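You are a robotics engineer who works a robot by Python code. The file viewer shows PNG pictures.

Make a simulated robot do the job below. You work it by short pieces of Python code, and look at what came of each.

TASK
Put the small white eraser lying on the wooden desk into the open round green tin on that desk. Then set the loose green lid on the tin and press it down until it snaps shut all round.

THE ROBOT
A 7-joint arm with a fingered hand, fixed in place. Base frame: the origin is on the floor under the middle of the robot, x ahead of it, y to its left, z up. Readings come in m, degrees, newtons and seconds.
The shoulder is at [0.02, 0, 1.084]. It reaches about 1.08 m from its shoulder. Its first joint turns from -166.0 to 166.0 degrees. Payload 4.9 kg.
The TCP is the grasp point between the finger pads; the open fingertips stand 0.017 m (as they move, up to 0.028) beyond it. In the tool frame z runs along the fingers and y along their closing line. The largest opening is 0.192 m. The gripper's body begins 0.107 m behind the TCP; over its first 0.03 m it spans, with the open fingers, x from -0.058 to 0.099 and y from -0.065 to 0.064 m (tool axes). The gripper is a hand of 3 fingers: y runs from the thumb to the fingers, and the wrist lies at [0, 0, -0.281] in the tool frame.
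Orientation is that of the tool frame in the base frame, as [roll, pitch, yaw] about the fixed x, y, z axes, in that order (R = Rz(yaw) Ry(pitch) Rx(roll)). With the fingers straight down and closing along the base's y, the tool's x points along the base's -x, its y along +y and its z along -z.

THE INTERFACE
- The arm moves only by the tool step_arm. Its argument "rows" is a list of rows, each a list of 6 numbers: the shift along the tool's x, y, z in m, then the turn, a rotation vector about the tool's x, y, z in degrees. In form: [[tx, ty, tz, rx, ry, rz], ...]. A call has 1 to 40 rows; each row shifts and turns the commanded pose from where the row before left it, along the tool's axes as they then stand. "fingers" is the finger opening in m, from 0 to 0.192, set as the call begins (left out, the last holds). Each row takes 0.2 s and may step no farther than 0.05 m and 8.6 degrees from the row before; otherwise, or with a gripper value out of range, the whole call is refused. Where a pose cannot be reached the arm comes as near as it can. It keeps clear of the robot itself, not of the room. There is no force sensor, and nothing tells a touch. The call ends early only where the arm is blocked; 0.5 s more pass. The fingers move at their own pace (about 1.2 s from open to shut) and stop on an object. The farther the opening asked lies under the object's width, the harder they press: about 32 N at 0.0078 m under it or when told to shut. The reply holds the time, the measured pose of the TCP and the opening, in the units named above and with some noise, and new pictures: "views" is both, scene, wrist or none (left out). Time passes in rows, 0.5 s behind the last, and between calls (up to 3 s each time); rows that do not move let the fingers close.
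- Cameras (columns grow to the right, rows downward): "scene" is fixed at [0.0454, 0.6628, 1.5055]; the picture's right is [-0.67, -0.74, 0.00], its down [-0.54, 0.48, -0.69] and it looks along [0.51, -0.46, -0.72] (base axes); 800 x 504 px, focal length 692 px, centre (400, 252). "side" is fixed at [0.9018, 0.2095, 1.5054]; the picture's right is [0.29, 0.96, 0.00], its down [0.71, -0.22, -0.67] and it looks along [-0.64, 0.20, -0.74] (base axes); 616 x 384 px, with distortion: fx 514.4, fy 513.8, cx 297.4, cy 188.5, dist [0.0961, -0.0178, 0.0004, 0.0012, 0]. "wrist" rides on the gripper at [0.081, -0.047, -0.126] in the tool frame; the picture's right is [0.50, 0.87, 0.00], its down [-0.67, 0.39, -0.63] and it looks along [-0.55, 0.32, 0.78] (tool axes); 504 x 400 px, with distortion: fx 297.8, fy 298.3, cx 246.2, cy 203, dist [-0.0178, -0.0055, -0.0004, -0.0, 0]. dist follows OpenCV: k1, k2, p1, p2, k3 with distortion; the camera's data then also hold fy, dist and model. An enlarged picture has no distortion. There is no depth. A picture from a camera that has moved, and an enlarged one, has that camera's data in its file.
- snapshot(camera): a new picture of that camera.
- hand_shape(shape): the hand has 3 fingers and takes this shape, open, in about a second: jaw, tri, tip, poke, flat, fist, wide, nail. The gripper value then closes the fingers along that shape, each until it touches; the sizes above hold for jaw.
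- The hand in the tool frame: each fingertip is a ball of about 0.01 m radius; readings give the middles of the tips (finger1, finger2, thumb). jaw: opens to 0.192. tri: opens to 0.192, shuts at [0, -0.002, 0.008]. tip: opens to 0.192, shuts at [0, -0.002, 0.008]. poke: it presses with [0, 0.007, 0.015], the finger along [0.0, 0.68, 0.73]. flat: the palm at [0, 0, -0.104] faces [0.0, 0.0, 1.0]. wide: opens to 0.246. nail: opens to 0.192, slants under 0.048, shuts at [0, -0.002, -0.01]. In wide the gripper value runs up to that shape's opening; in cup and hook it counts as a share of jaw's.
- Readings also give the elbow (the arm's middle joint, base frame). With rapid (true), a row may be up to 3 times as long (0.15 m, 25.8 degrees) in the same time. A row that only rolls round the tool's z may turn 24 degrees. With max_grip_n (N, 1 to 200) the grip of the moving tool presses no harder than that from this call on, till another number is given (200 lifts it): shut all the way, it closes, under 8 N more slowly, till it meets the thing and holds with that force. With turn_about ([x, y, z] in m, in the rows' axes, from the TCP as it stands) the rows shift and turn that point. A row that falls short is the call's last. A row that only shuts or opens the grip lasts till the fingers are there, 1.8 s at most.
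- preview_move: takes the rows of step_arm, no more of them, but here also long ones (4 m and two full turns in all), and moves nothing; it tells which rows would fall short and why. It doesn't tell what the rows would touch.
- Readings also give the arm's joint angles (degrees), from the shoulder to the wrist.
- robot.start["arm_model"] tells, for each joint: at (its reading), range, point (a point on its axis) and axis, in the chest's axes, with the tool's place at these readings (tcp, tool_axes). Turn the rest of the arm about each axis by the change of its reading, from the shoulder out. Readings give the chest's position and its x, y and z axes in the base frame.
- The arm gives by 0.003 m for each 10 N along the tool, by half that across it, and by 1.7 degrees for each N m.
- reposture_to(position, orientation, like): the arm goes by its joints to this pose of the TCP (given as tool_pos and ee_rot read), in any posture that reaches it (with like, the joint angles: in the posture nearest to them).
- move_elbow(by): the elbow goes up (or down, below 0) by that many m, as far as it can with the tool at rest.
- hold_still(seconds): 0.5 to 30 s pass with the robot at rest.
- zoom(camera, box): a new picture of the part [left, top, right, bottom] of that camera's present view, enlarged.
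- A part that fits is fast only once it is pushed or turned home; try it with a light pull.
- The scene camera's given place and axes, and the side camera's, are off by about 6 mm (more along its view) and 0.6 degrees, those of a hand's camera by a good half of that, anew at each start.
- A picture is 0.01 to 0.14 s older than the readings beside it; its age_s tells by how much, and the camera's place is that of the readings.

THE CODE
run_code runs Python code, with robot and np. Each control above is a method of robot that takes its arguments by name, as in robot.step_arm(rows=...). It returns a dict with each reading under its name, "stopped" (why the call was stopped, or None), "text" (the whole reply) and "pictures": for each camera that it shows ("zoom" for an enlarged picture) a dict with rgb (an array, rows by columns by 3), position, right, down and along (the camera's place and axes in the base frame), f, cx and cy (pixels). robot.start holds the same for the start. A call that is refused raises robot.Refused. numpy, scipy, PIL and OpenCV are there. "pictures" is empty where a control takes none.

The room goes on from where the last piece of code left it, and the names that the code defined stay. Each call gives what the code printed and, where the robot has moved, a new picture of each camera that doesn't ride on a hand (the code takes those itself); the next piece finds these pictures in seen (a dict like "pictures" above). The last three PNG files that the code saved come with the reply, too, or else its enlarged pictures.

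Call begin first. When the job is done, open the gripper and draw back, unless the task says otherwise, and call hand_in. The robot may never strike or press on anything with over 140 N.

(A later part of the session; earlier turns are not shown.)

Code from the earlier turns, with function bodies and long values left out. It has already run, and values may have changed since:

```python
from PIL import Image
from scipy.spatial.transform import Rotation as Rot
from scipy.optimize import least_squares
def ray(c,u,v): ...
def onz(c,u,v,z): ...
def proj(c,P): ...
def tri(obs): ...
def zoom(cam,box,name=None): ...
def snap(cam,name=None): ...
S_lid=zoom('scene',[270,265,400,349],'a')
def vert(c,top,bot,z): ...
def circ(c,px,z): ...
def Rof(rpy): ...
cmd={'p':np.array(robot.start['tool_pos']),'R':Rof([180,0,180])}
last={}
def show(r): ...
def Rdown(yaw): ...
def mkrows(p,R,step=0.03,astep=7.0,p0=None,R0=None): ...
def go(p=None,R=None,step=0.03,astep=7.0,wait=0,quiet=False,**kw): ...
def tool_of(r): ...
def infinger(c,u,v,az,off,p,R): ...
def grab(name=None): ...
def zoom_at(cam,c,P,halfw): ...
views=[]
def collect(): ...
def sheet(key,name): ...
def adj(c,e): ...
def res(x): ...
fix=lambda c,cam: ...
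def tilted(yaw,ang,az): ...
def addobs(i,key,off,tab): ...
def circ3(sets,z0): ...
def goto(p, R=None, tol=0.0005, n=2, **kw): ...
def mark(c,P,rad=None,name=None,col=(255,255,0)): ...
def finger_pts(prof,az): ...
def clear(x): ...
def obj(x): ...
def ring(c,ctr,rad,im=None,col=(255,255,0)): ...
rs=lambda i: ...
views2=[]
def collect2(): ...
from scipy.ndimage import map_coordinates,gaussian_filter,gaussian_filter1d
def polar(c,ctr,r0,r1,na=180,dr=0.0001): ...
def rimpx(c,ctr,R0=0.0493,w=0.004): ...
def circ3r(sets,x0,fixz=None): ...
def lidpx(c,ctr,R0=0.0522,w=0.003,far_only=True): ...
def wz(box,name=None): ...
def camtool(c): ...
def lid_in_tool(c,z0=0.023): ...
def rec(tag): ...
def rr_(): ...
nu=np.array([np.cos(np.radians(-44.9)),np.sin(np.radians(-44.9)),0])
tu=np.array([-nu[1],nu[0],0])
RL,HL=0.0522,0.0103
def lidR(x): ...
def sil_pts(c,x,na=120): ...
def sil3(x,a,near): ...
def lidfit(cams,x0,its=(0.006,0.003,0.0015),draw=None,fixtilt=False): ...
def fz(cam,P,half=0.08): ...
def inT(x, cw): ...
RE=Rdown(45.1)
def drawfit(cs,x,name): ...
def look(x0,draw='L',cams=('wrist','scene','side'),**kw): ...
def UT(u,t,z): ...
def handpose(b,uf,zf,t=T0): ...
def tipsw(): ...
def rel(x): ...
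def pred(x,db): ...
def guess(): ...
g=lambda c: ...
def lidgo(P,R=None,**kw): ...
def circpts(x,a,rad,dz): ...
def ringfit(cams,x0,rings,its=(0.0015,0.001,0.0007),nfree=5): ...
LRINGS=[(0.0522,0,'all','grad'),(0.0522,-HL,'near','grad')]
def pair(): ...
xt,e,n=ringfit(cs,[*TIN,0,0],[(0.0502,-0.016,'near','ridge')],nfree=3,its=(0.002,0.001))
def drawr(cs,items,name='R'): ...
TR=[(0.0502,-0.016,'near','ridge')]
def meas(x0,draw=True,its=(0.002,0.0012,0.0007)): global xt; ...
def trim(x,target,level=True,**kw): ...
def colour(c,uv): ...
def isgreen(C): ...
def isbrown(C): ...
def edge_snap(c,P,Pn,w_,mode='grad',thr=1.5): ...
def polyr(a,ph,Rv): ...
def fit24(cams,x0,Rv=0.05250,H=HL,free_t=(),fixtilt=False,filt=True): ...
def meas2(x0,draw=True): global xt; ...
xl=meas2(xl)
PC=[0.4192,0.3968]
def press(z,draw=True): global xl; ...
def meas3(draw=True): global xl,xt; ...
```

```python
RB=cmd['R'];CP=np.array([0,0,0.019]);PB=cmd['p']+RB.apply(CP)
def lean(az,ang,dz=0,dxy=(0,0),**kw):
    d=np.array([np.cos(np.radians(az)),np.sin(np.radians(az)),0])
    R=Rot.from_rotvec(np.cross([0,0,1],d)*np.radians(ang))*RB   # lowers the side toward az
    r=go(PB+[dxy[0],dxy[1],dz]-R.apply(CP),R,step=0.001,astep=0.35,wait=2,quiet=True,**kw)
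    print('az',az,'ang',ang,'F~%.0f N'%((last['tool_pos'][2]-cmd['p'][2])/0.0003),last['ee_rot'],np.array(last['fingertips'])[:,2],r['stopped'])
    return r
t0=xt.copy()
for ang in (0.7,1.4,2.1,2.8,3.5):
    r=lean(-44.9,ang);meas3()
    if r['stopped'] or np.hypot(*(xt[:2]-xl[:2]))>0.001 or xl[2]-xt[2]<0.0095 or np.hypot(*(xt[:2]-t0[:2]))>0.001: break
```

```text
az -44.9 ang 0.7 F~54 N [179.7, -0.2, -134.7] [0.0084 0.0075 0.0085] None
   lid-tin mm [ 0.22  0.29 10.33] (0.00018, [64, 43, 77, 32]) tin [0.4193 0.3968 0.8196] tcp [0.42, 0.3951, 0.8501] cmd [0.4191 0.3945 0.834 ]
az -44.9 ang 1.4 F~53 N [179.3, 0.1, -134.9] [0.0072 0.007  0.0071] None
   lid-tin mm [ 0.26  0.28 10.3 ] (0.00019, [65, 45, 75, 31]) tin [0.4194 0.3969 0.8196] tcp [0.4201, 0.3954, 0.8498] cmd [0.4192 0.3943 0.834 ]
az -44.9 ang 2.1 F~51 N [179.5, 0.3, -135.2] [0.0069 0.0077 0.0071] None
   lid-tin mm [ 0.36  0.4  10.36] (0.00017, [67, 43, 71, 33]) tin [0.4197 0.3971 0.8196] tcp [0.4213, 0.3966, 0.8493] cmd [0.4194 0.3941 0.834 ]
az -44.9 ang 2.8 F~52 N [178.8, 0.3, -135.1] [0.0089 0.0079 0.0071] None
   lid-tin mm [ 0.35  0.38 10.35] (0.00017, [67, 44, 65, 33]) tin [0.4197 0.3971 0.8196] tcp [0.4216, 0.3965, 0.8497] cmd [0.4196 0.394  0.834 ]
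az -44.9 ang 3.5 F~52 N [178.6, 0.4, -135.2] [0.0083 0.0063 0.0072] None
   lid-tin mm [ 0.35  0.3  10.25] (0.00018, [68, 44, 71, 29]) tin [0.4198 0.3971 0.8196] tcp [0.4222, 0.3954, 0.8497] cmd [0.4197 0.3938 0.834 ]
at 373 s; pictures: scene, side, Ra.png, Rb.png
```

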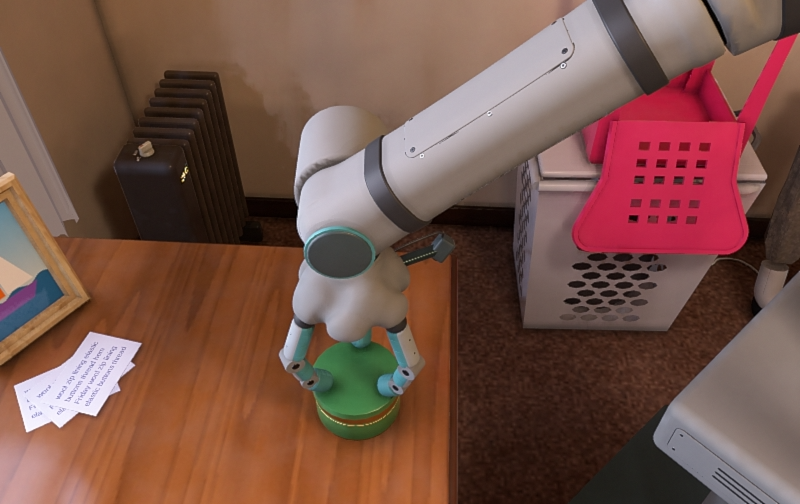

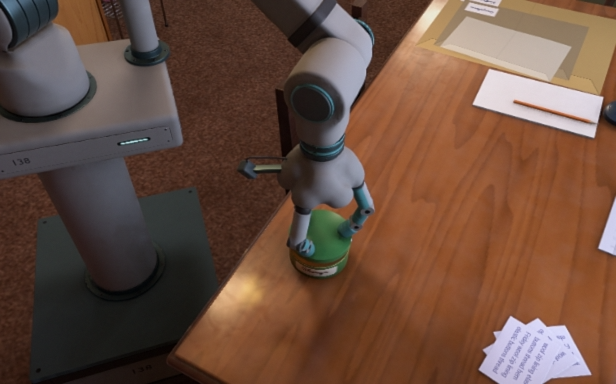

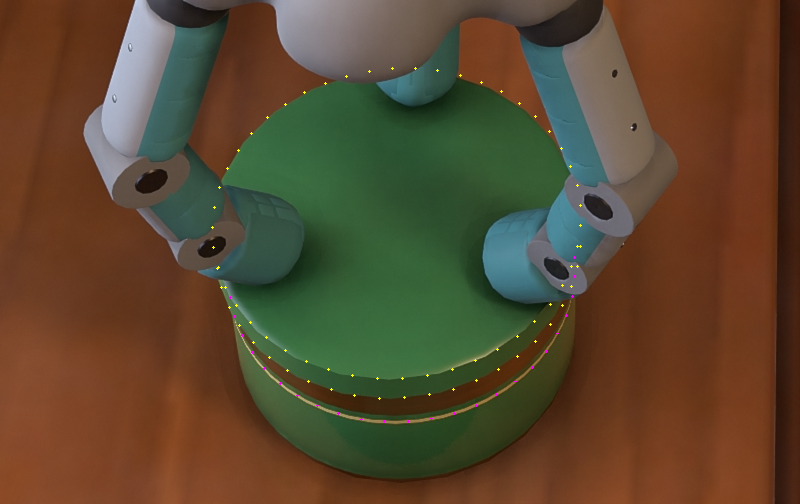

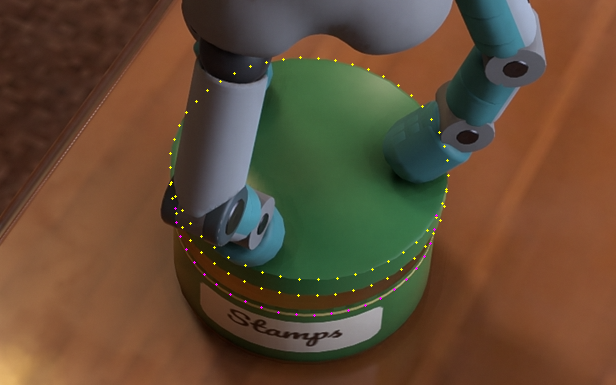

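```python
lean(-44.9,0);meas3(False)
for dz in (-0.002,-0.004,-0.006,-0.008):
    r=lean(-44.9,0,dz=dz);meas3()
    if r['stopped'] or np.hypot(*(xt[:2]-xl[:2]))>0.0012 or xl[2]-xt[2]<0.0095: break
print(r['text'])
```

```text
az -44.9 ang 0 F~54 N [-179.7, 0.1, -135.1] [0.0074 0.0066 0.0078] None
   lid-tin mm [ 0.45  0.48 10.36] (0.00016, [64, 42, 76, 33]) tin [0.4199 0.3973 0.8196] tcp [0.4204, 0.3972, 0.8503] cmd [0.4189 0.3946 0.834 ]
az -44.9 ang 0 F~61 N [180.0, 0.0, -135.0] [0.0081 0.008  0.0078] None
   lid-tin mm [ 0.46  0.48 10.3 ] (0.00016, [64, 42, 82, 26]) tin [0.4199 0.3973 0.8196] tcp [0.4208, 0.3969, 0.8503] cmd [0.4189 0.3946 0.832 ]
az -44.9 ang 0 F~67 N [180.0, 0.1, -135.0] [0.0068 0.0072 0.0078] None
   lid-tin mm [ 0.48  0.51 10.26] (0.00016, [64, 41, 85, 23]) tin [0.42   0.3974 0.8196] tcp [0.4208, 0.397, 0.8501] cmd [0.4189 0.3946 0.83  ]
az -44.9 ang 0 F~74 N [179.9, 0.2, -134.8] [0.0068 0.0083 0.0078] None
   lid-tin mm [ 0.48  0.52 10.25] (0.00018, [66, 41, 87, 20]) tin [0.42   0.3974 0.8196] tcp [0.4209, 0.3969, 0.8503] cmd [0.4189 0.3946 0.828 ]
az -44.9 ang 0 F~81 N [-179.9, 0.2, -134.8] [0.0083 0.0083 0.008 ] None
   lid-tin mm [ 0.49  0.58 10.29] (0.00017, [66, 42, 80, 30]) tin [0.42   0.3975 0.8196] tcp [0.4216, 0.3966, 0.8502] cmd [0.4189 0.3946 0.826 ]
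t: 379.3
tool_pos: [0.4216, 0.3966, 0.8502]
ee_rot: [-179.9, 0.2, -134.8]
finger_gap: 0.0578
shape: jaw
fingertips: [[0.0353, 0.0189, 0.0083], [-0.0336, 0.0203, 0.0083], [-0.0003, -0.039, 0.008]]
joint angles: [-51.6, 17.7, 24.8, 86.1, 0.0, 51.2, -83.7]
elbow: [0.1487, 0.1639, 1.365]
joints allow a turn about the tool's z of: [250.0, -80.0]
chest position: [-0.0003, -0.0009, 1.083]
chest axes: [[1.0, 0.0002, 0.0005], [-0.0002, 1.0, 0.0005], [-0.0005, -0.0005, 1.0]]
at 379 s; pictures: scene, side, Ra.png, Rb.png
```

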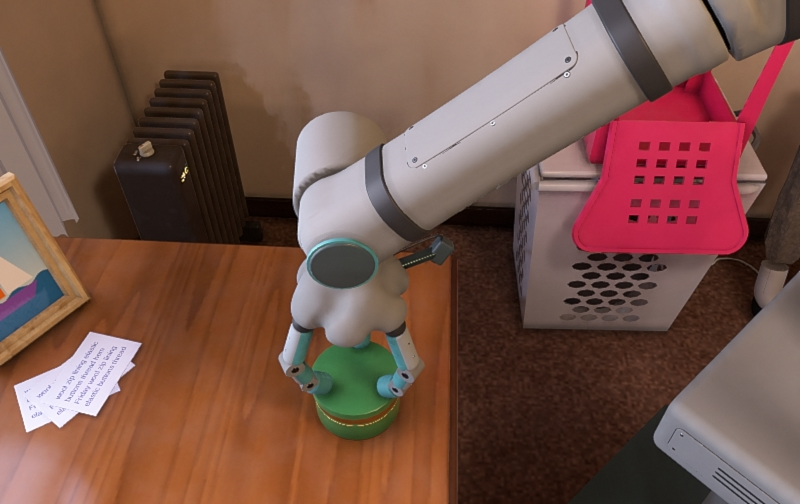

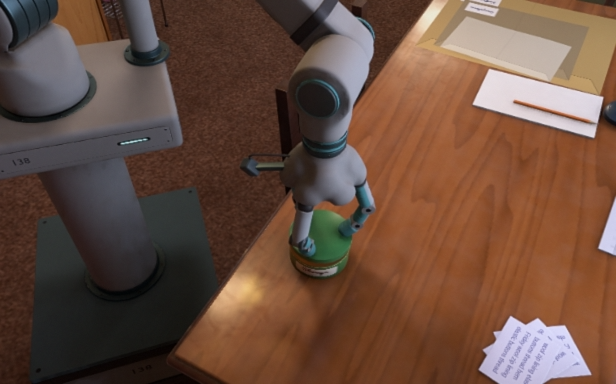

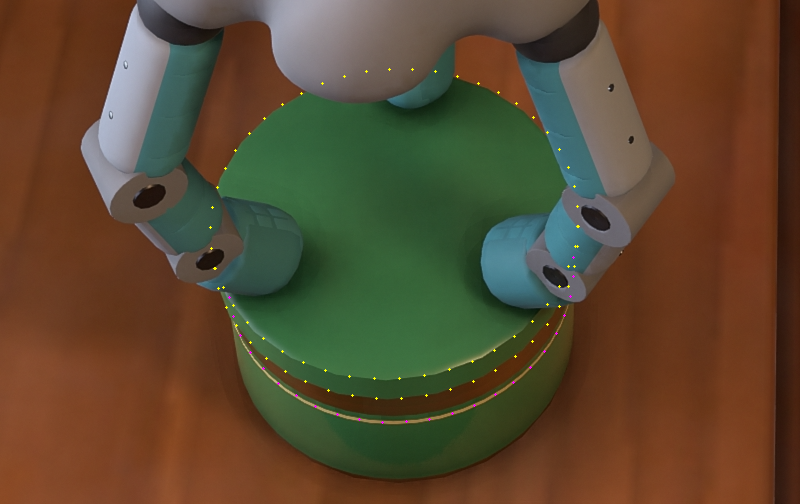

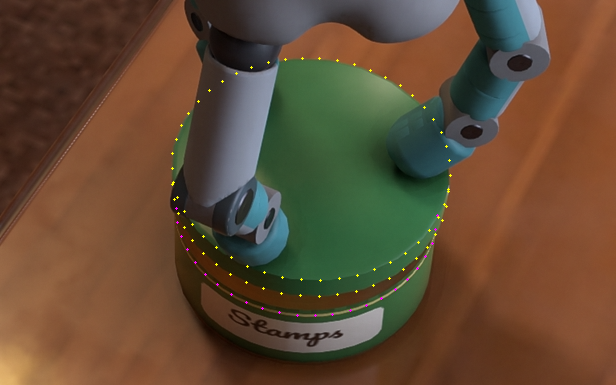

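```python
go([0.4205,0.3966,0.846],RB,step=0.003,wait=1,quiet=True)
go([0.4205,0.3966,0.853],RB,step=0.0015,quiet=True)
go([0.4205,0.3966,0.885],RB,step=0.01,quiet=True)
d_=np.array([np.cos(np.radians(240)),np.sin(np.radians(240)),0])
go(np.array([0.42,0.3975,0.885])+0.13*d_,Rdown(30),step=0.02,fingers=0.192,wait=4)
cs=meas3(False)
c=fix(snap('wrist'),'wrist')
Wt=fix(zoom_at('wrist',c,np.array([0.42,0.3975,0.81]),80),'wrist')
Image.fromarray(Wt['rgb']).resize((1008,800),Image.LANCZOS).save('a.png')
Image.fromarray(cs[0]['rgb']).save('b.png');Image.fromarray(cs[1]['rgb']).save('c.png')
```

```text
t 386.3 pos [0.3528 0.2837 0.8867] rot [179.8, 0.1, -150.0] gap 0.1919 stop None
   tips [[0.0911, 0.0535, 0.0081], [-0.0922, 0.053, 0.008], [-0.0004, -0.1063, 0.0082]] q [-49.3, -5.1, 27.5, 108.9, 0.2, 48.5, -70.9]
   lid-tin mm [-0.14 -1.5  10.29] (0.0002, [109, 50, 111, 35]) tin [0.4199 0.3975 0.8196] tcp [0.3528, 0.2837, 0.8867] cmd [0.355  0.2849 0.885 ]
at 386 s; pictures: scene, side, a.png, b.png, c.png
```

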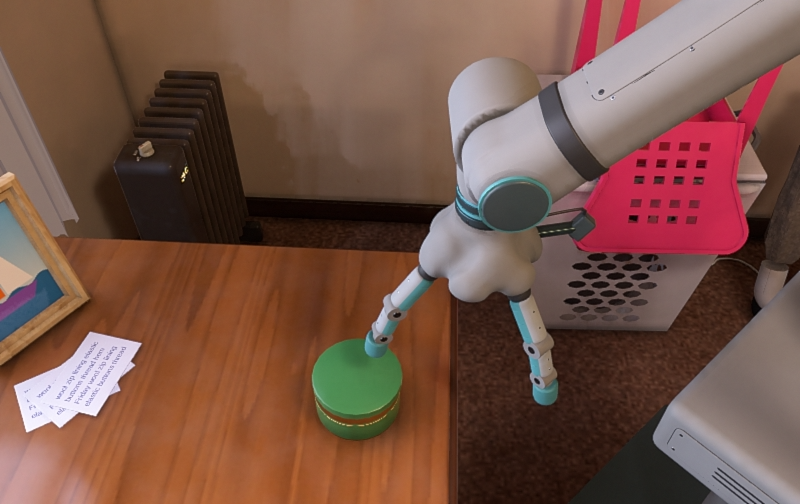

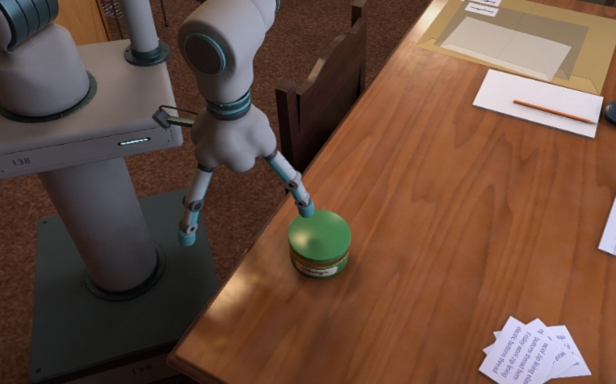

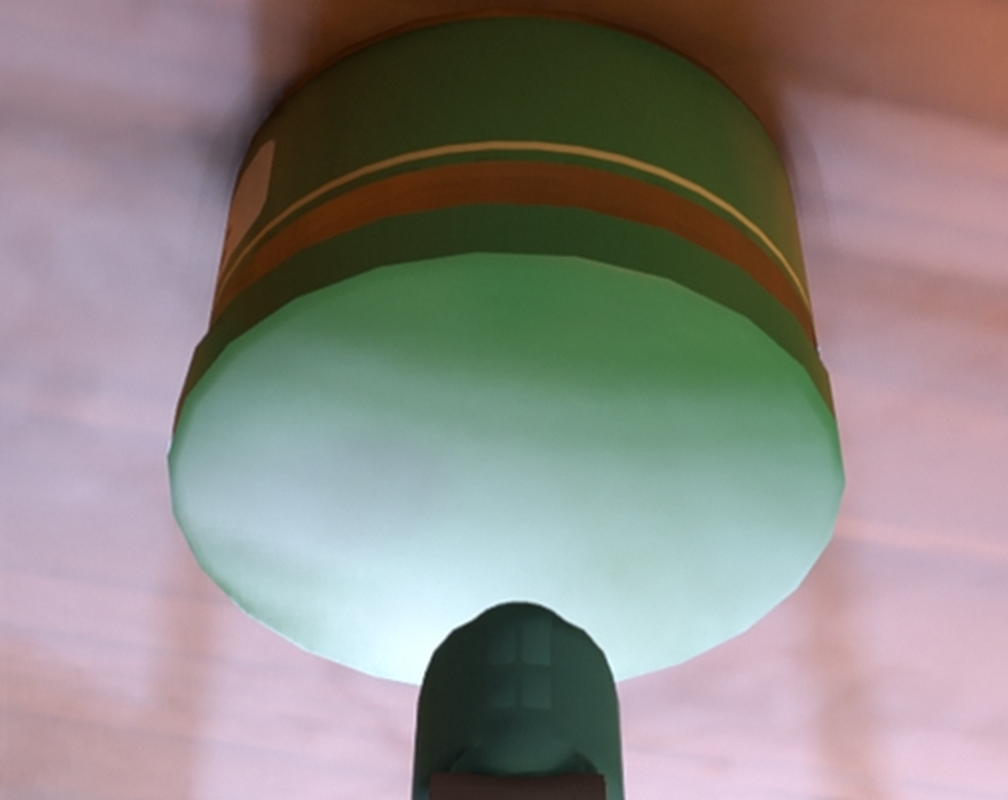

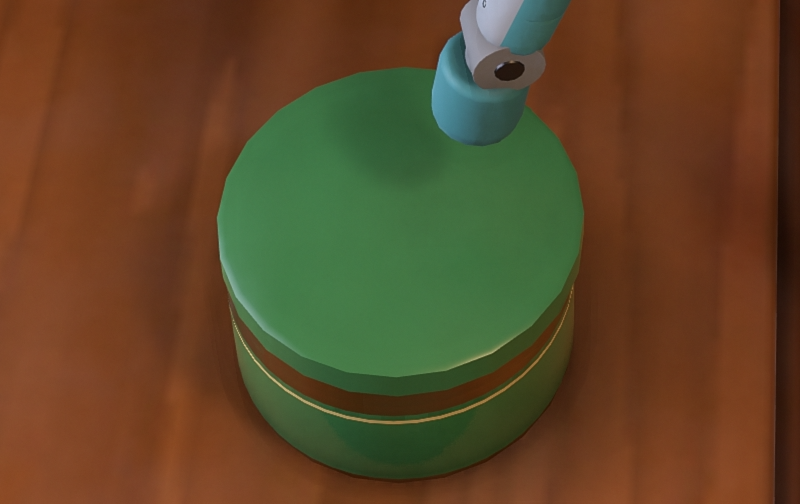

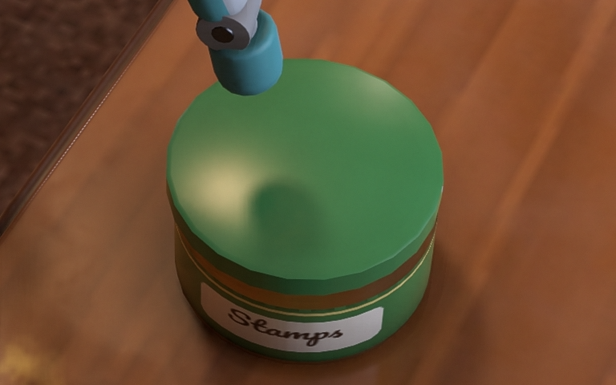

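```python
from scipy.ndimage import uniform_filter1d
def rimprofile(c,ctr):
    a,rr,I,uv=polar(c,ctr,0.046,0.053,na=720,dr=0.00005)
    G=gaussian_filter1d(I[:,:,1]+0.3*I[:,:,0],1.5,axis=1)
    D=gaussian_filter1d(G,1.5,axis=1,order=1)
    ri=rr[D.argmax(1)];ro=rr[D.argmin(1)];ok=(D.max(1)>1.0)&(D.min(1)<-1.0)&(ro>ri)&(ro-ri<0.002)
    out=[]
    for r_ in (ri,ro):
        best=None
        for ph in np.radians([0,4,8,12]):
            s=least_squares(lambda y:polyr(a[ok],y[0],y[1])+y[2]*np.cos(a[ok])+y[3]*np.sin(a[ok])+y[4]*np.cos(2*a[ok])+y[5]*np.sin(2*a[ok])-r_[ok],[ph,0.05,0,0,0,0],x_scale=[.02]+[.001]*5,loss='cauchy',f_scale=0.0001)
            if best is None or s.cost<best.cost: best=s
        out.append((round(np.degrees(best.x[0])%15,1),round(best.x[1]*1000,2),round(np.median(abs(best.fun))*1000,3)))
    return out,ok.sum()
for v in (views[0],views[2],views[6],views[7]):
    c=fix(v['tin'],'wrist');x,e,n=circ3r([(c,rimpx(c,[0.4179,0.3991,0.8193]))],[0.4179,0.3991,0.8193,0.0495],fixz=0.8195)
    print(rimprofile(c,[x[0],x[1],0.8195]))
c=fix(views2[1]['tin'],'wrist');print('after',rimprofile(c,[0.4187,0.3974,0.8177]))
def lidprofile(c,ctr):
    a,rr,I,uv=polar(c,ctr,0.049,0.056,na=720,dr=0.00005)
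    D=np.linalg.norm(gaussian_filter1d(I,3,axis=1,order=1),axis=2);D[:,:8]=0;D[:,-8:]=0
    r_=rr[D.argmax(1)];ok=D.max(1)>0.4;best=None
    for ph in np.radians([0,4,8,12]):
        s=least_squares(lambda y:polyr(a[ok],y[0],y[1])+y[2]*np.cos(a[ok])+y[3]*np.sin(a[ok])+y[4]*np.cos(2*a[ok])+y[5]*np.sin(2*a[ok])-r_[ok],[ph,0.0524,0,0,0,0],x_scale=[.02]+[.001]*5,loss='cauchy',f_scale=0.0001)
        if best is None or s.cost<best.cost: best=s
    return round(np.degrees(best.x[0])%15,1),round(best.x[1]*1000,2),(best.x[2:]*1000).round(2),round(np.median(abs(best.fun))*1000,3),ok.sum()
print('lid now',lidprofile(cs[0],xl[:3]),lidprofile(cs[1],xl[:3]))
print('lid start',lidprofile(fix(S_lid,'scene'),[0.5585,0.3305,0.7796]),lidprofile(fix(views[1]['lid'],'wrist'),[0.5585,0.3305,0.7796]))
c=fix(snap('wrist'),'wrist')
u,v=proj(c,np.array([0.42,0.3975,0.82]))[0]
L_=zoom('wrist',[u-70,v-30,u-10,v+18]);R_=zoom('wrist',[u+10,v-30,u+70,v+18])
Image.fromarray(np.hstack([L_['rgb'],R_['rgb']])).save('a.png')
```

```text
([(np.float64(3.7), np.float64(49.09), np.float64(0.03)), (np.float64(3.6), np.float64(50.18), np.float64(0.031))], np.int64(625))
([(np.float64(3.7), np.float64(49.01), np.float64(0.034)), (np.float64(3.7), np.float64(50.11), np.float64(0.031))], np.int64(670))
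([(np.float64(3.8), np.float64(49.31), np.float64(0.033)), (np.float64(3.7), np.float64(50.42), np.float64(0.038))], np.int64(607))
([(np.float64(3.6), np.float64(49.2), np.float64(0.033)), (np.float64(3.7), np.float64(50.27), np.float64(0.031))], np.int64(720))
after ([(np.float64(2.9), np.float64(49.05), np.float64(0.034)), (np.float64(3.0), np.float64(50.17), np.float64(0.031))], np.int64(700))
lid now (np.float64(4.6), np.float64(52.21), array([ 0.05,  0.45,  0.04, -0.05]), np.float64(0.041), np.int64(719)) (np.float64(4.3), np.float64(52.27), array([ 0.18, -0.23, -0.02,  0.07]), np.float64(0.057), np.int64(682))
lid start (np.float64(0.1), np.float64(52.27), array([ 0.15,  0.43,  0.02, -0.07]), np.float64(0.026), np.int64(720)) (np.float64(14.8), np.float64(52.02), array([-0.48, -0.14, -0.01,  0.02]), np.float64(0.03), np.int64(720))
at 386 s; pictures: a.png
```

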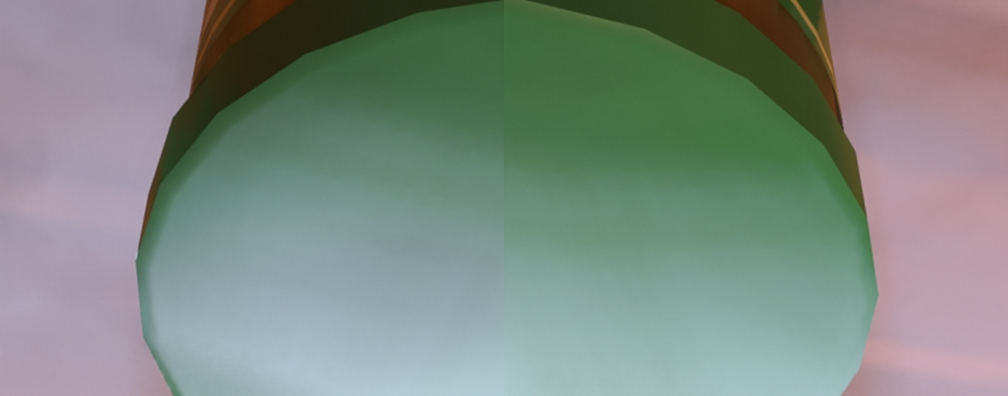

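```python
LRINGS=[(0.0519,0,'all','grad'),(0.0519,-HL,'near','grad')];TR=[(0.0500,-0.016,'near','ridge')]
def meas2(x0,draw=True):
    global xt
    cw=wz([100,45,400,283]);cs=pair()
    x,e,n=ringfit(cs,x0,LRINGS,its=(0.003,0.0015),nfree=3)
    x,e,n,sh=fit24([cw]+cs,x,free_t=(0,),Rv=0.05222)
    xt,e2,n2=ringfit(cs,xt,TR,nfree=3,its=(0.002,0.001))
    d=(x[:3]-xt[:3])*1000;up=lidR(x).apply([0,0,1])
    print('lid-tin mm',d.round(2),'u %.2f t %.2f'%(d@nu,d@tu),'low-thumb %.2f low-t %.2f'%(np.degrees(up@nu),np.degrees(up@tu)),e,'| tin',xt[:3],'| tcp',last['tool_pos'],'cmd',cmd['p'])
    if draw:
        drawr(cs,[(x,LRINGS,(255,255,0)),(xt,TR,(255,0,255))]);Image.fromarray(cw['rgb']).save('Rc.png')
    return x
go([0.4198,0.396,0.885],RE,step=0.02,fingers=0.122,quiet=True)
go([0.4198,0.396,0.850],RE,step=0.008,wait=1,quiet=True)
go([0.4198,0.396,0.8322],RE,step=0.003,wait=2)
xl=meas2([0.4198,0.396,0.830,0,0],draw=False)
print(lid_in_tool(wz([100,45,400,283]),0.002))
go(fingers=0.110,wait=3,quiet=True)
go(fingers=0.092,max_grip_n=10,wait=8)
xl=meas2(xl,draw=False)
go(cmd['p']+[0,0,0.006],step=0.0015,wait=2)
x_=xl.copy();x_[2]+=0.0055
xl=meas2(x_)
```

```text
t 391.5 pos [0.4192 0.3964 0.8334] rot [-179.9, 0.0, -135.0] gap 0.1228 stop None
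   tips [[0.0607, 0.0354, 0.0081], [-0.0612, 0.0351, 0.0063], [-0.0002, -0.0714, 0.0084]] q [-51.7, 18.4, 26.0, 85.9, -0.1, 49.7, -83.1]
lid-tin mm [ 0.04 -1.35 10.4 ] u 0.98 t -0.93 low-thumb -0.14 low-t -0.06 7.6e-05 | tin [0.4199 0.3976 0.8194] | tcp [0.4192, 0.3964, 0.8334] cmd [0.4198 0.396  0.8322]
(array([-0.001 ,  0.0005,  0.0045]), 0.0002, 136)
t 395.8 pos [0.4203 0.3968 0.8351] rot [-179.8, 0.4, -135.1] gap 0.0911 stop None
   tips [[0.0481, 0.0269, 0.0078], [-0.0474, 0.0275, 0.0073], [0.0005, -0.0563, 0.0081]] q [-51.7, 18.1, 26.0, 86.1, -0.2, 49.5, -83.0]
lid-tin mm [-0.23 -2.96  8.83] u 1.93 t -2.26 low-thumb 10.20 low-t 0.72 0.000186 | tin [0.42   0.398  0.8187] | tcp [0.4203, 0.3968, 0.8351] cmd [0.4198 0.396  0.8322]
t 397.7 pos [0.4195 0.3964 0.8386] rot [-180.0, 0.0, -135.2] gap 0.092 stop None
   tips [[0.0479, 0.0278, 0.0075], [-0.0493, 0.0281, 0.0077], [0.0005, -0.0563, 0.0081]] q [-51.7, 17.9, 25.8, 86.1, -0.1, 50.3, -83.1]
lid-tin mm [ 1.49 -7.42  9.73] u 6.30 t -4.20 low-thumb 10.72 low-t -0.65 0.000221 | tin [0.4215 0.4008 0.8192] | tcp [0.4195, 0.3964, 0.8386] cmd [0.4198 0.396  0.8382]
at 398 s; pictures: scene, side, Ra.png, Rb.png, Rc.png
```

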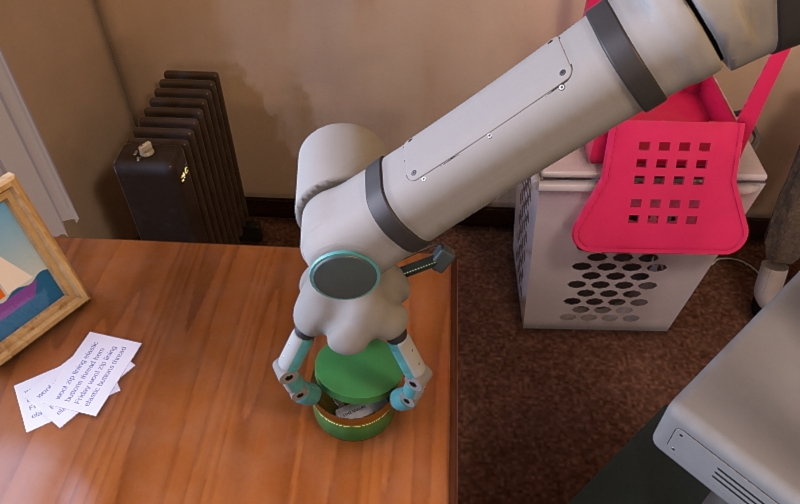

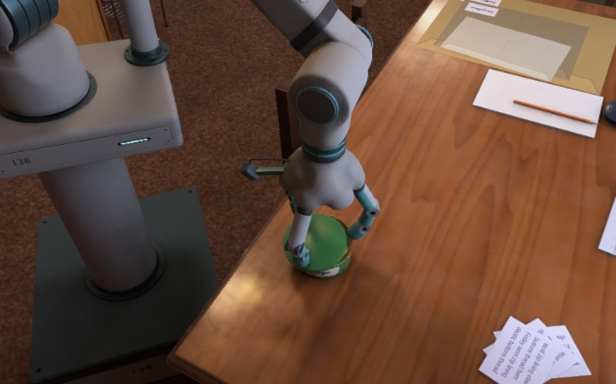

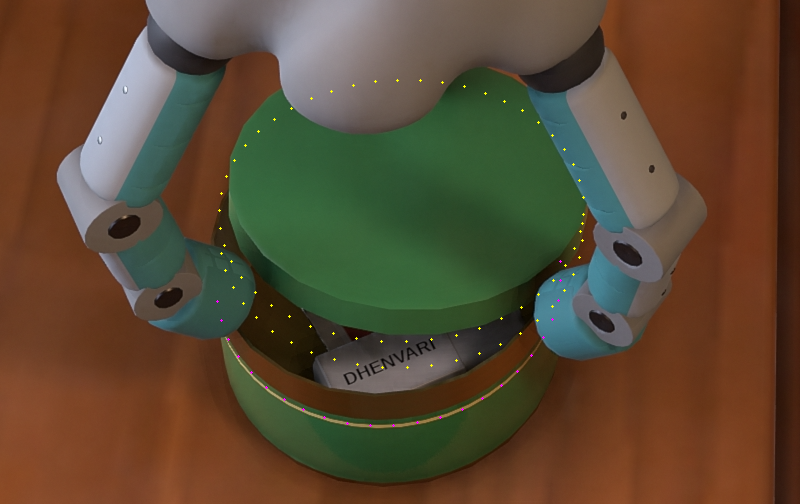

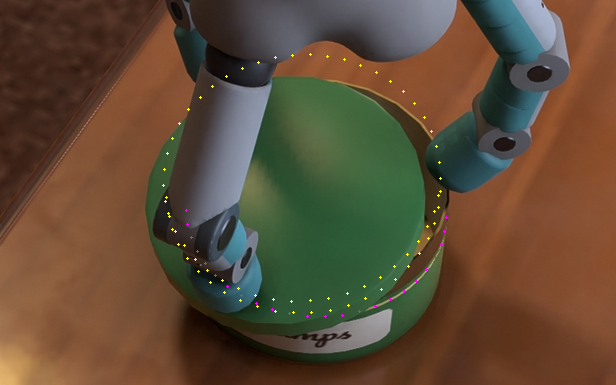

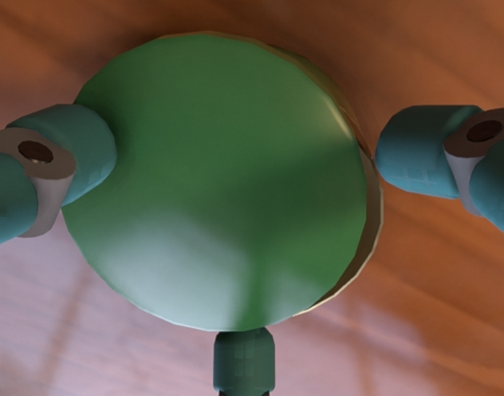

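```python
cw=wz([80,25,400,279]);cs=[fix(zoom('scene',[280,318,434,446]),'scene'),fix(zoom('side',[258,196,378,290]),'side')]
# hand-picked top-edge points of the last pair of pictures
cs0=pair();cw0=wz([100,45,400,283])
pS=[(229,195),(236,158),(256,118),(280,96),(240,232),(268,265),(305,288),(350,304),(400,310),(455,305),(502,290),(550,258),(578,228),(490,68),(520,80)]
pD=[(146,205),(152,172),(168,140),(185,120),(280,77),(320,82),(355,96),(385,120),(408,150),(421,180),(424,215),(415,248),(395,278),(368,300),(335,316),(295,324)]
pW=[(75,103),(100,68),(135,45),(170,33),(210,32),(255,41),(295,61),(328,92),(352,130),(366,175),(364,220),(348,262),(320,295),(285,317),(200,329),(160,317),(120,295),(88,262),(68,222)]
def fpts(y):
    r=[];up=lidR(y).apply([0,0,1])
    for c,px in ((cs0[0],pS),(cs0[1],pD),(cw0,pW)):
        for q in px:
            o,d=ray(c,*q);P=o+d*((y[:3]-o)@up)/(d@up);r.append(np.linalg.norm(P-y[:3])-0.052)
    return np.array(r)
s_=least_squares(fpts,[0.427,0.387,0.828,*(tu[:2]*0.2)],x_scale=[.001]*3+[.02]*2,loss='soft_l1',f_scale=0.0005)
x,e,n,sh=fit24([cw]+cs,s_.x,free_t=(0,),Rv=0.05222)
xl=x;up=lidR(x).apply([0,0,1])
xt,e2,n2=ringfit(cs,xt,TR,nfree=3,its=(0.002,0.001))
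d=(x[:3]-xt[:3])*1000
print(s_.x,x,e,'d',d,d@nu,d@tu,'tilt',np.degrees(np.arccos(up[2])),'az',np.degrees(np.arctan2(up[1],up[0])),'tin',xt[:3],e2)
rel(xl);print(tipsw(), xt[:3]@nu, xt[:3]@tu)
drawr(cs+[cw],[(x,LRINGS,(255,255,0)),(xt,TR,(255,0,255))])
```

```text
[0.4303 0.3846 0.8264 0.1578 0.1128] [0.43   0.3846 0.8277 0.1754 0.0906] 9.6e-05 d [  8.5906 -16.7137   8.1863] 17.882778870506474 -5.775068851320686 tilt 11.30833833190825 az -62.68325176859142 tin [0.4214 0.4013 0.8195] 8e-05
   tips vs lid: r [0.0642 0.0663 0.0393] height over lid bottom [0.0082 0.0022 0.0206]
[[-0.0107  0.5291  0.0619]
 [-0.0105  0.6263  0.0617]
 [ 0.0736  0.5761  0.0613]] 0.01523933365277238 0.5817103580297284
at 398 s; pictures: Ra.png, Rb.png, Rc.png
```

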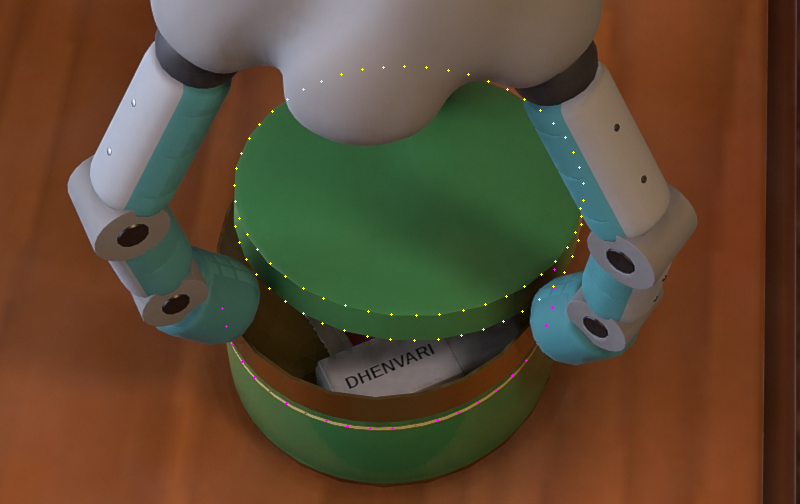

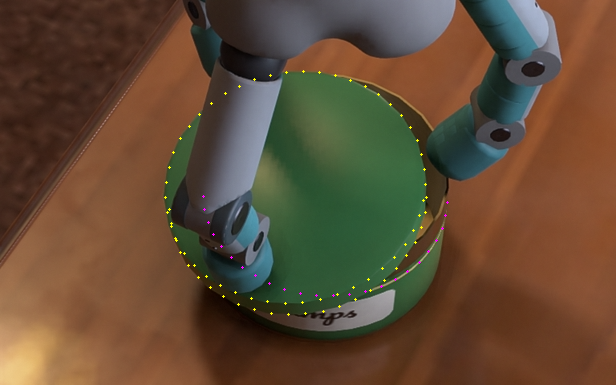

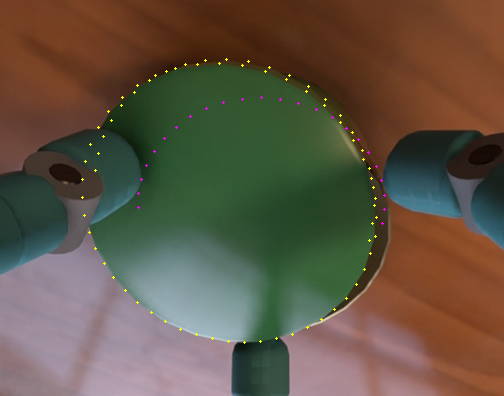

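```python
def meas4(x0,draw=True):
    global xt
    cw=wz([80,25,400,279]);cs=[fix(zoom('scene',[280,318,434,446]),'scene'),fix(zoom('side',[258,196,378,290]),'side')]
    x,e,n=ringfit(cs,x0,LRINGS,its=(0.004,0.002,0.001),nfree=3)
    x,e,n,sh=fit24([cw]+cs,x,free_t=(0,),Rv=0.05222)
    xt,e2,n2=ringfit(cs,xt,TR,nfree=3,its=(0.002,0.001))
    d=(x[:3]-xt[:3])*1000;up=lidR(x).apply([0,0,1])
    print('lid',x[:3],'lid-tin mm',d.round(2),'tilt %.1f az %.0f'%(np.degrees(np.arccos(up[2])),np.degrees(np.arctan2(up[1],up[0]))),e,'| tin',xt[:3],'| tcp',last['tool_pos'])
    if draw: drawr(cs+[cw],[(x,LRINGS,(255,255,0)),(xt,TR,(255,0,255))])
    return x
x_before=xl.copy()
for i in range(2):
    go(cmd['p']+[0,0,0.0012],step=0.0006,wait=4,quiet=True)
    xl=meas4(xl);rel(xl)
    if np.linalg.norm(xl[:2]-x_before[:2])>0.0012: break
```

```text
lid [0.4299 0.3848 0.8272] lid-tin mm [  8.55 -16.47   7.67] tilt 10.7 az -63 8.4e-05 | tin [0.4214 0.4013 0.8196] | tcp [0.4196, 0.396, 0.8408]
   tips vs lid: r [0.0643 0.0661 0.0395] height over lid bottom [0.0113 0.0057 0.0229]
lid [0.4299 0.3848 0.8272] lid-tin mm [  8.53 -16.44   7.71] tilt 10.7 az -63 8.8e-05 | tin [0.4214 0.4013 0.8195] | tcp [0.4198, 0.3962, 0.8418]
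   tips vs lid: r [0.0641 0.0665 0.0393] height over lid bottom [0.0123 0.0067 0.0239]
at 400 s; pictures: scene, side, Ra.png, Rb.png, Rc.png
```

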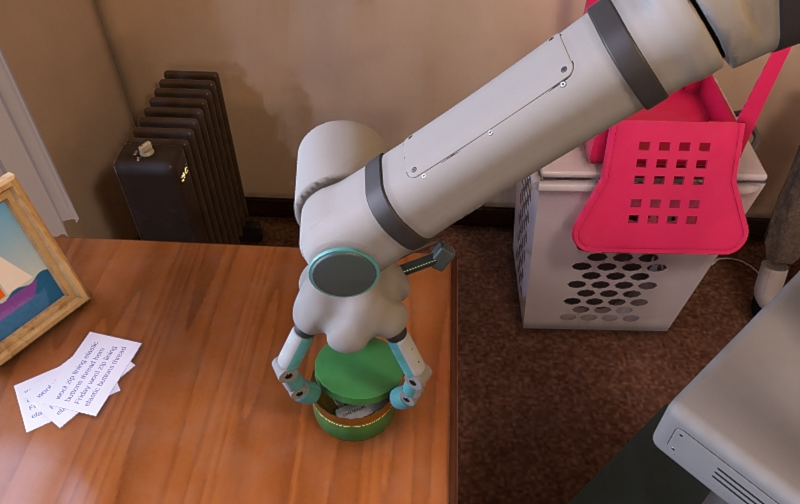

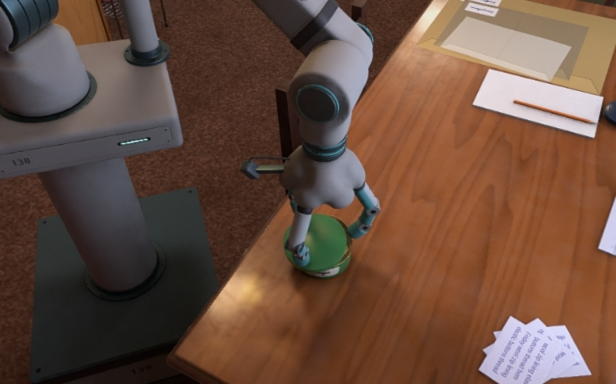

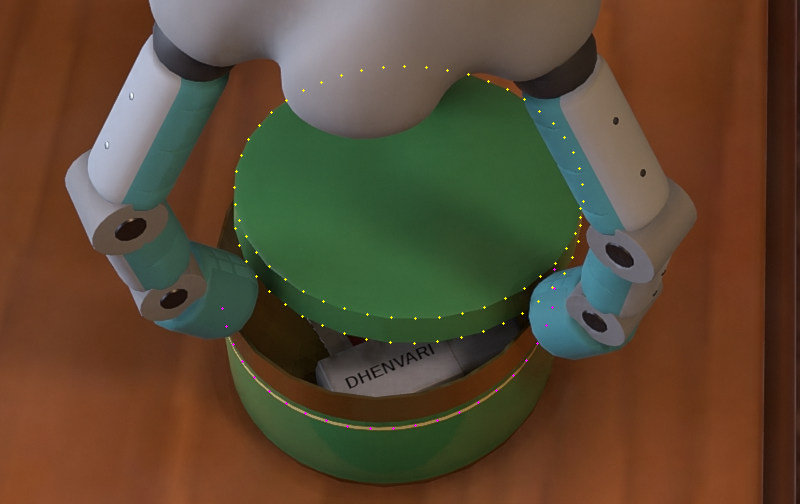

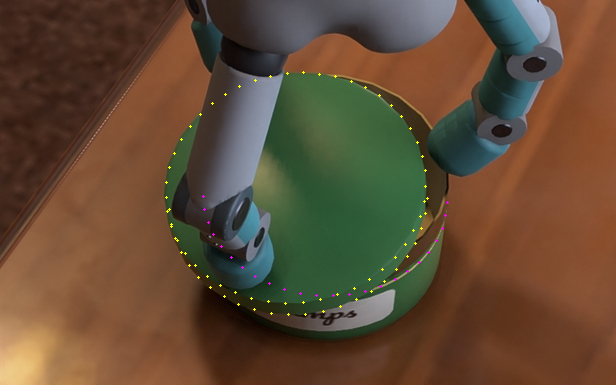

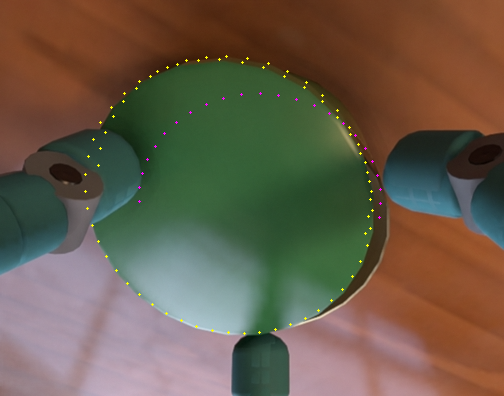

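```python
go(cmd['p']+[0,0,0.02],step=0.004,quiet=True)
R27=Rdown(27)
go([0.4214,0.4013,0.862],R27,step=0.005,fingers=0.160,max_grip_n=4,wait=4,quiet=True)
go([0.4214,0.4013,0.835],R27,step=0.005,wait=1,quiet=True)
go([0.4214,0.4013,0.8185],R27,step=0.003,wait=2)
xl=meas4(xl);rel(xl)
```

```text
t 406.4 pos [0.4213 0.4004 0.82  ] rot [-179.9, 0.0, -152.7] gap 0.1558 stop None
   tips [[0.0778, 0.0445, 0.008], [-0.0787, 0.0454, 0.0081], [-0.0004, -0.0894, 0.0067]] q [-51.9, 20.1, 26.4, 84.7, -0.1, 48.9, -65.2]
lid [0.43   0.3849 0.8272] lid-tin mm [  8.61 -16.48   7.53] tilt 10.7 az -63 7.4e-05 | tin [0.4214 0.4014 0.8196] | tcp [0.4213, 0.4004, 0.82]
   tips vs lid: r [0.0978 0.098  0.0729] height over lid bottom [-0.0161 -0.0166  0.0101]
at 406 s; pictures: scene, side, Ra.png, Rb.png, Rc.png
```

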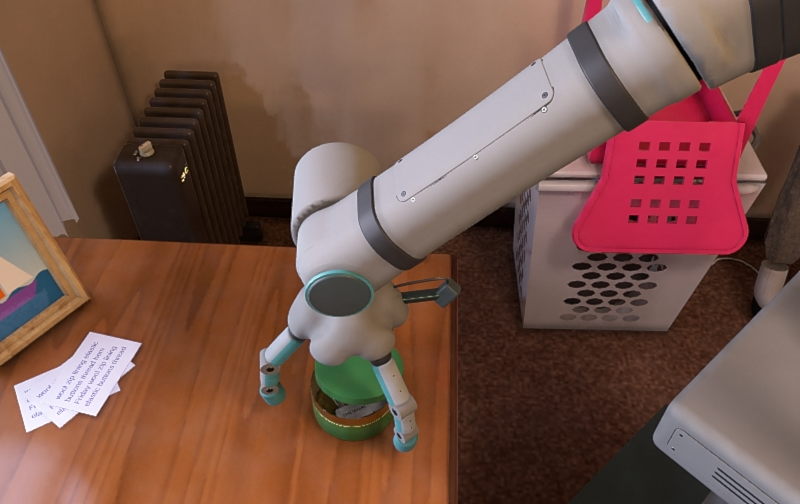

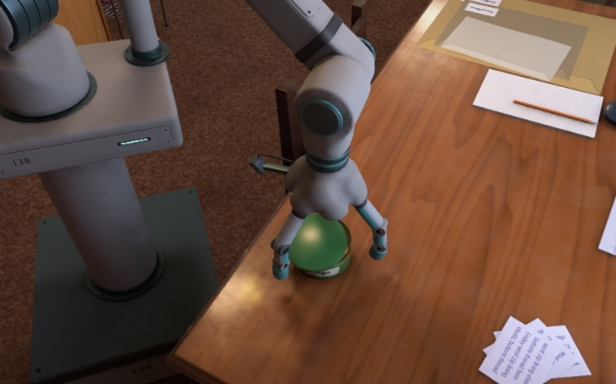

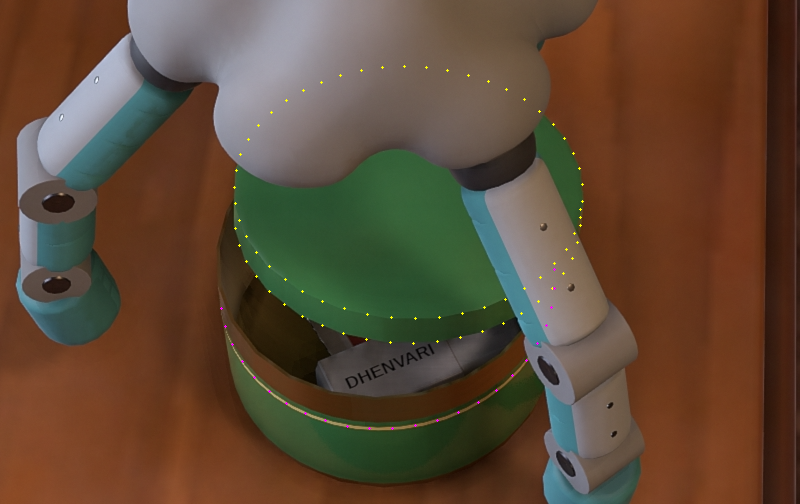

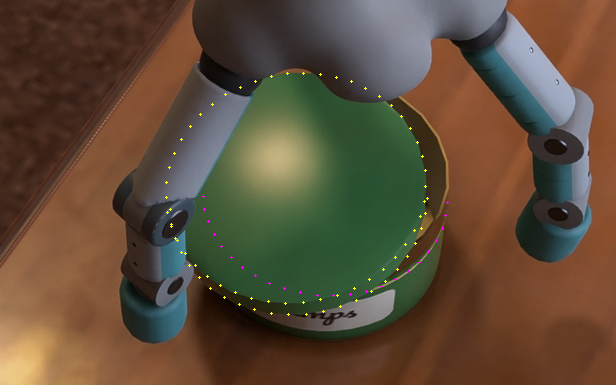

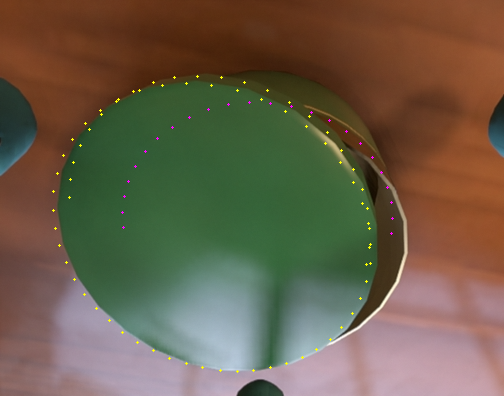

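```python
go([0.4214,0.4013,0.817],R27,step=0.002,wait=1,quiet=True)
da=np.array([np.cos(np.radians(-63)),np.sin(np.radians(-63)),0])
for g in (0.136,0.128,0.120,0.112):
    go(fingers=g,wait=6,quiet=True)
    x_=xl.copy();off=min((xl[:3]-xt[:3])@da,g/2+0.01-0.0595);x_[:3]+=da*(off-(xl[:3]-xt[:3])@da);x_[2]+=0.19*((xl[:3]-xt[:3])@da-off)*0.5
    print('gap',g,last['finger_gap'],last['fingertips'])
    xl=meas4(x_);rel(xl)
    if np.degrees(np.hypot(*xl[3:]))>14: break
```

```text
gap 0.136 0.1359 [[0.0671, 0.0392, 0.0072], [-0.0674, 0.0393, 0.0079], [0.0005, -0.0783, 0.0071]]
lid [0.4291 0.3864 0.8273] lid-tin mm [  7.68 -14.99   7.77] tilt 10.7 az -64 7.1e-05 | tin [0.4214 0.4013 0.8196] | tcp [0.4221, 0.4014, 0.8184]
   tips vs lid: r [0.0843 0.0854 0.0636] height over lid bottom [-0.0157 -0.017   0.0061]
gap 0.128 0.1278 [[0.0645, 0.0373, 0.0085], [-0.0627, 0.036, 0.0074], [0.0005, -0.0746, 0.0082]]
lid [0.4268 0.3907 0.8285] lid-tin mm [  5.38 -10.66   8.92] tilt 10.8 az -64 6.5e-05 | tin [0.4214 0.4013 0.8195] | tcp [0.4221, 0.4014, 0.8184]
   tips vs lid: r [0.0779 0.0769 0.0652] height over lid bottom [-0.0169 -0.0161  0.0043]
gap 0.12 0.1197 [[0.0599, 0.0354, 0.0085], [-0.0599, 0.0344, 0.0075], [0.0, -0.07, 0.0075]]
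lid [0.4275 0.3935 0.824 ] lid-tin mm [ 6.06 -7.74  4.55] tilt 10.8 az -65 7.4e-05 | tin [0.4214 0.4013 0.8194] | tcp [0.4221, 0.4014, 0.8184]
   tips vs lid: r [0.074  0.0713 0.0619] height over lid bottom [-0.0115 -0.0113  0.0089]
gap 0.112 0.1116 [[0.0572, 0.033, 0.0082], [-0.0577, 0.0327, 0.0076], [0.0006, -0.0662, 0.008]]
lid [0.4265 0.3953 0.8245] lid-tin mm [ 5.07 -5.9   5.15] tilt 10.8 az -65 6.7e-05 | tin [0.4215 0.4012 0.8194] | tcp [0.4221, 0.4014, 0.8184]
   tips vs lid: r [0.0693 0.0674 0.0604] height over lid bottom [-0.0109 -0.0112  0.0075]
at 415 s; pictures: scene, side, Ra.png, Rb.png, Rc.png
```

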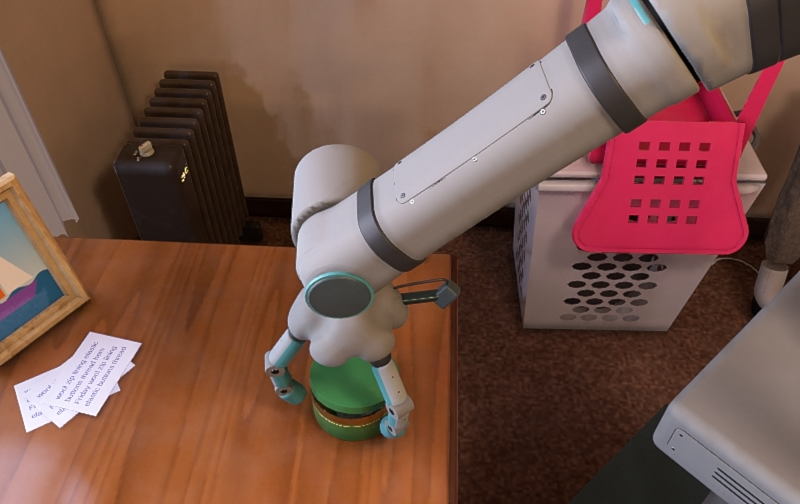

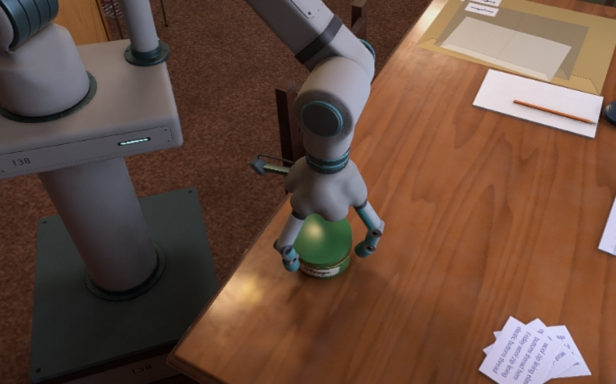

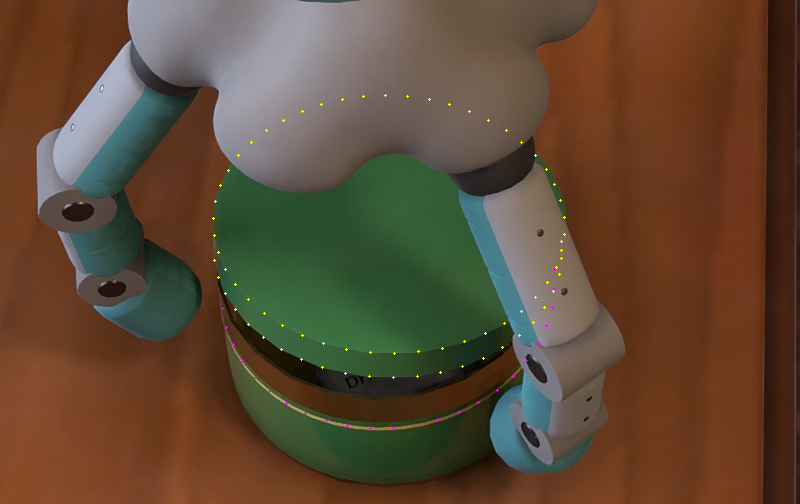

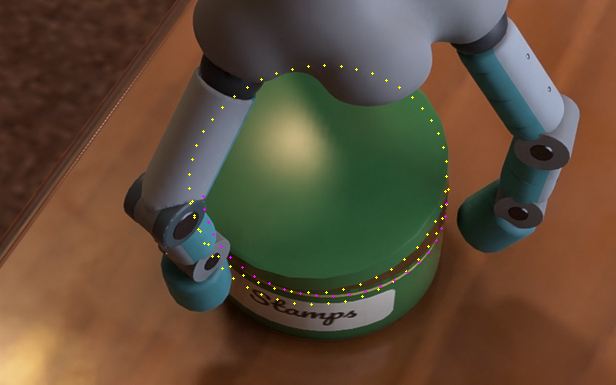

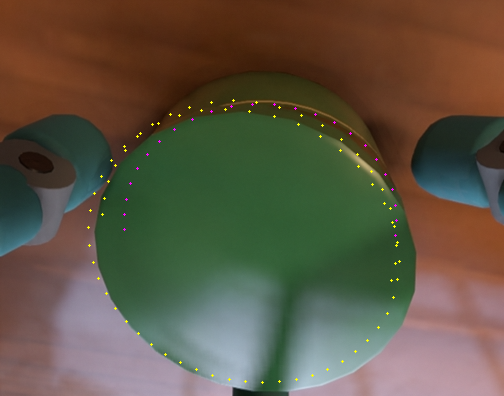

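```python
def wristfit(cw,x0):
    best=None
    for ds in (0,0.004,-0.004):
        x=np.array(x0,float);x[:3]+=da*ds;x[2]-=ds*0.1
        try:
            x,e,n=lidfit([cw],x,its=(0.006,0.003))
            x,e,n,_=fit24([cw],x,Rv=0.05222)
        except Exception as ex: continue
        sc_=sum(n)/(e+0.00005)
        if best is None or sc_>best[0]: best=(sc_,x,e,n)
    return best[1:]
def meas4(x0,draw=True):
    global xt
    cw=wz([80,35,400,289]);cs=[fix(zoom('scene',[280,318,434,446]),'scene'),fix(zoom('side',[258,196,378,290]),'side')]
    xw,e,n=wristfit(cw,x0)
    x,e1,n1=ringfit(cs,xw,LRINGS,its=(0.002,0.001),nfree=3)
    x,e1,n1,sh=fit24([cw]+cs,x,free_t=(0,),Rv=0.05222)
    xt,e2,n2=ringfit(cs,xt,TR,nfree=3,its=(0.002,0.001))
    d=(x[:3]-xt[:3])*1000;up=lidR(x).apply([0,0,1])
    print('lid',x[:3],'lid-tin mm',d.round(2),'tilt %.1f az %.0f'%(np.degrees(np.arccos(up[2])),np.degrees(np.arctan2(up[1],up[0]))),e1,'wrist diff',((xw-x)[:3]*1000).round(1),'| tin',xt[:3],'| tcp',last['tool_pos'])
    if draw: drawr(cs+[cw],[(x,LRINGS,(255,255,0)),(xt,TR,(255,0,255))])
    return x
xl=meas4([0.423,0.398,0.8295,xl[3],xl[4]]);rel(xl)
```

```text
lid [0.4236 0.3969 0.8297] lid-tin mm [ 2.1  -4.31 10.38] tilt 10.8 az -64 6.8e-05 wrist diff [-0.7 -0.3 -0.1] | tin [0.4215 0.4012 0.8194] | tcp [0.4221, 0.4014, 0.8184]
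   tips vs lid: r [0.0656 0.0671 0.064 ] height over lid bottom [-0.0158 -0.0156  0.003 ]
at 415 s; pictures: Ra.png, Rb.png, Rc.png
```

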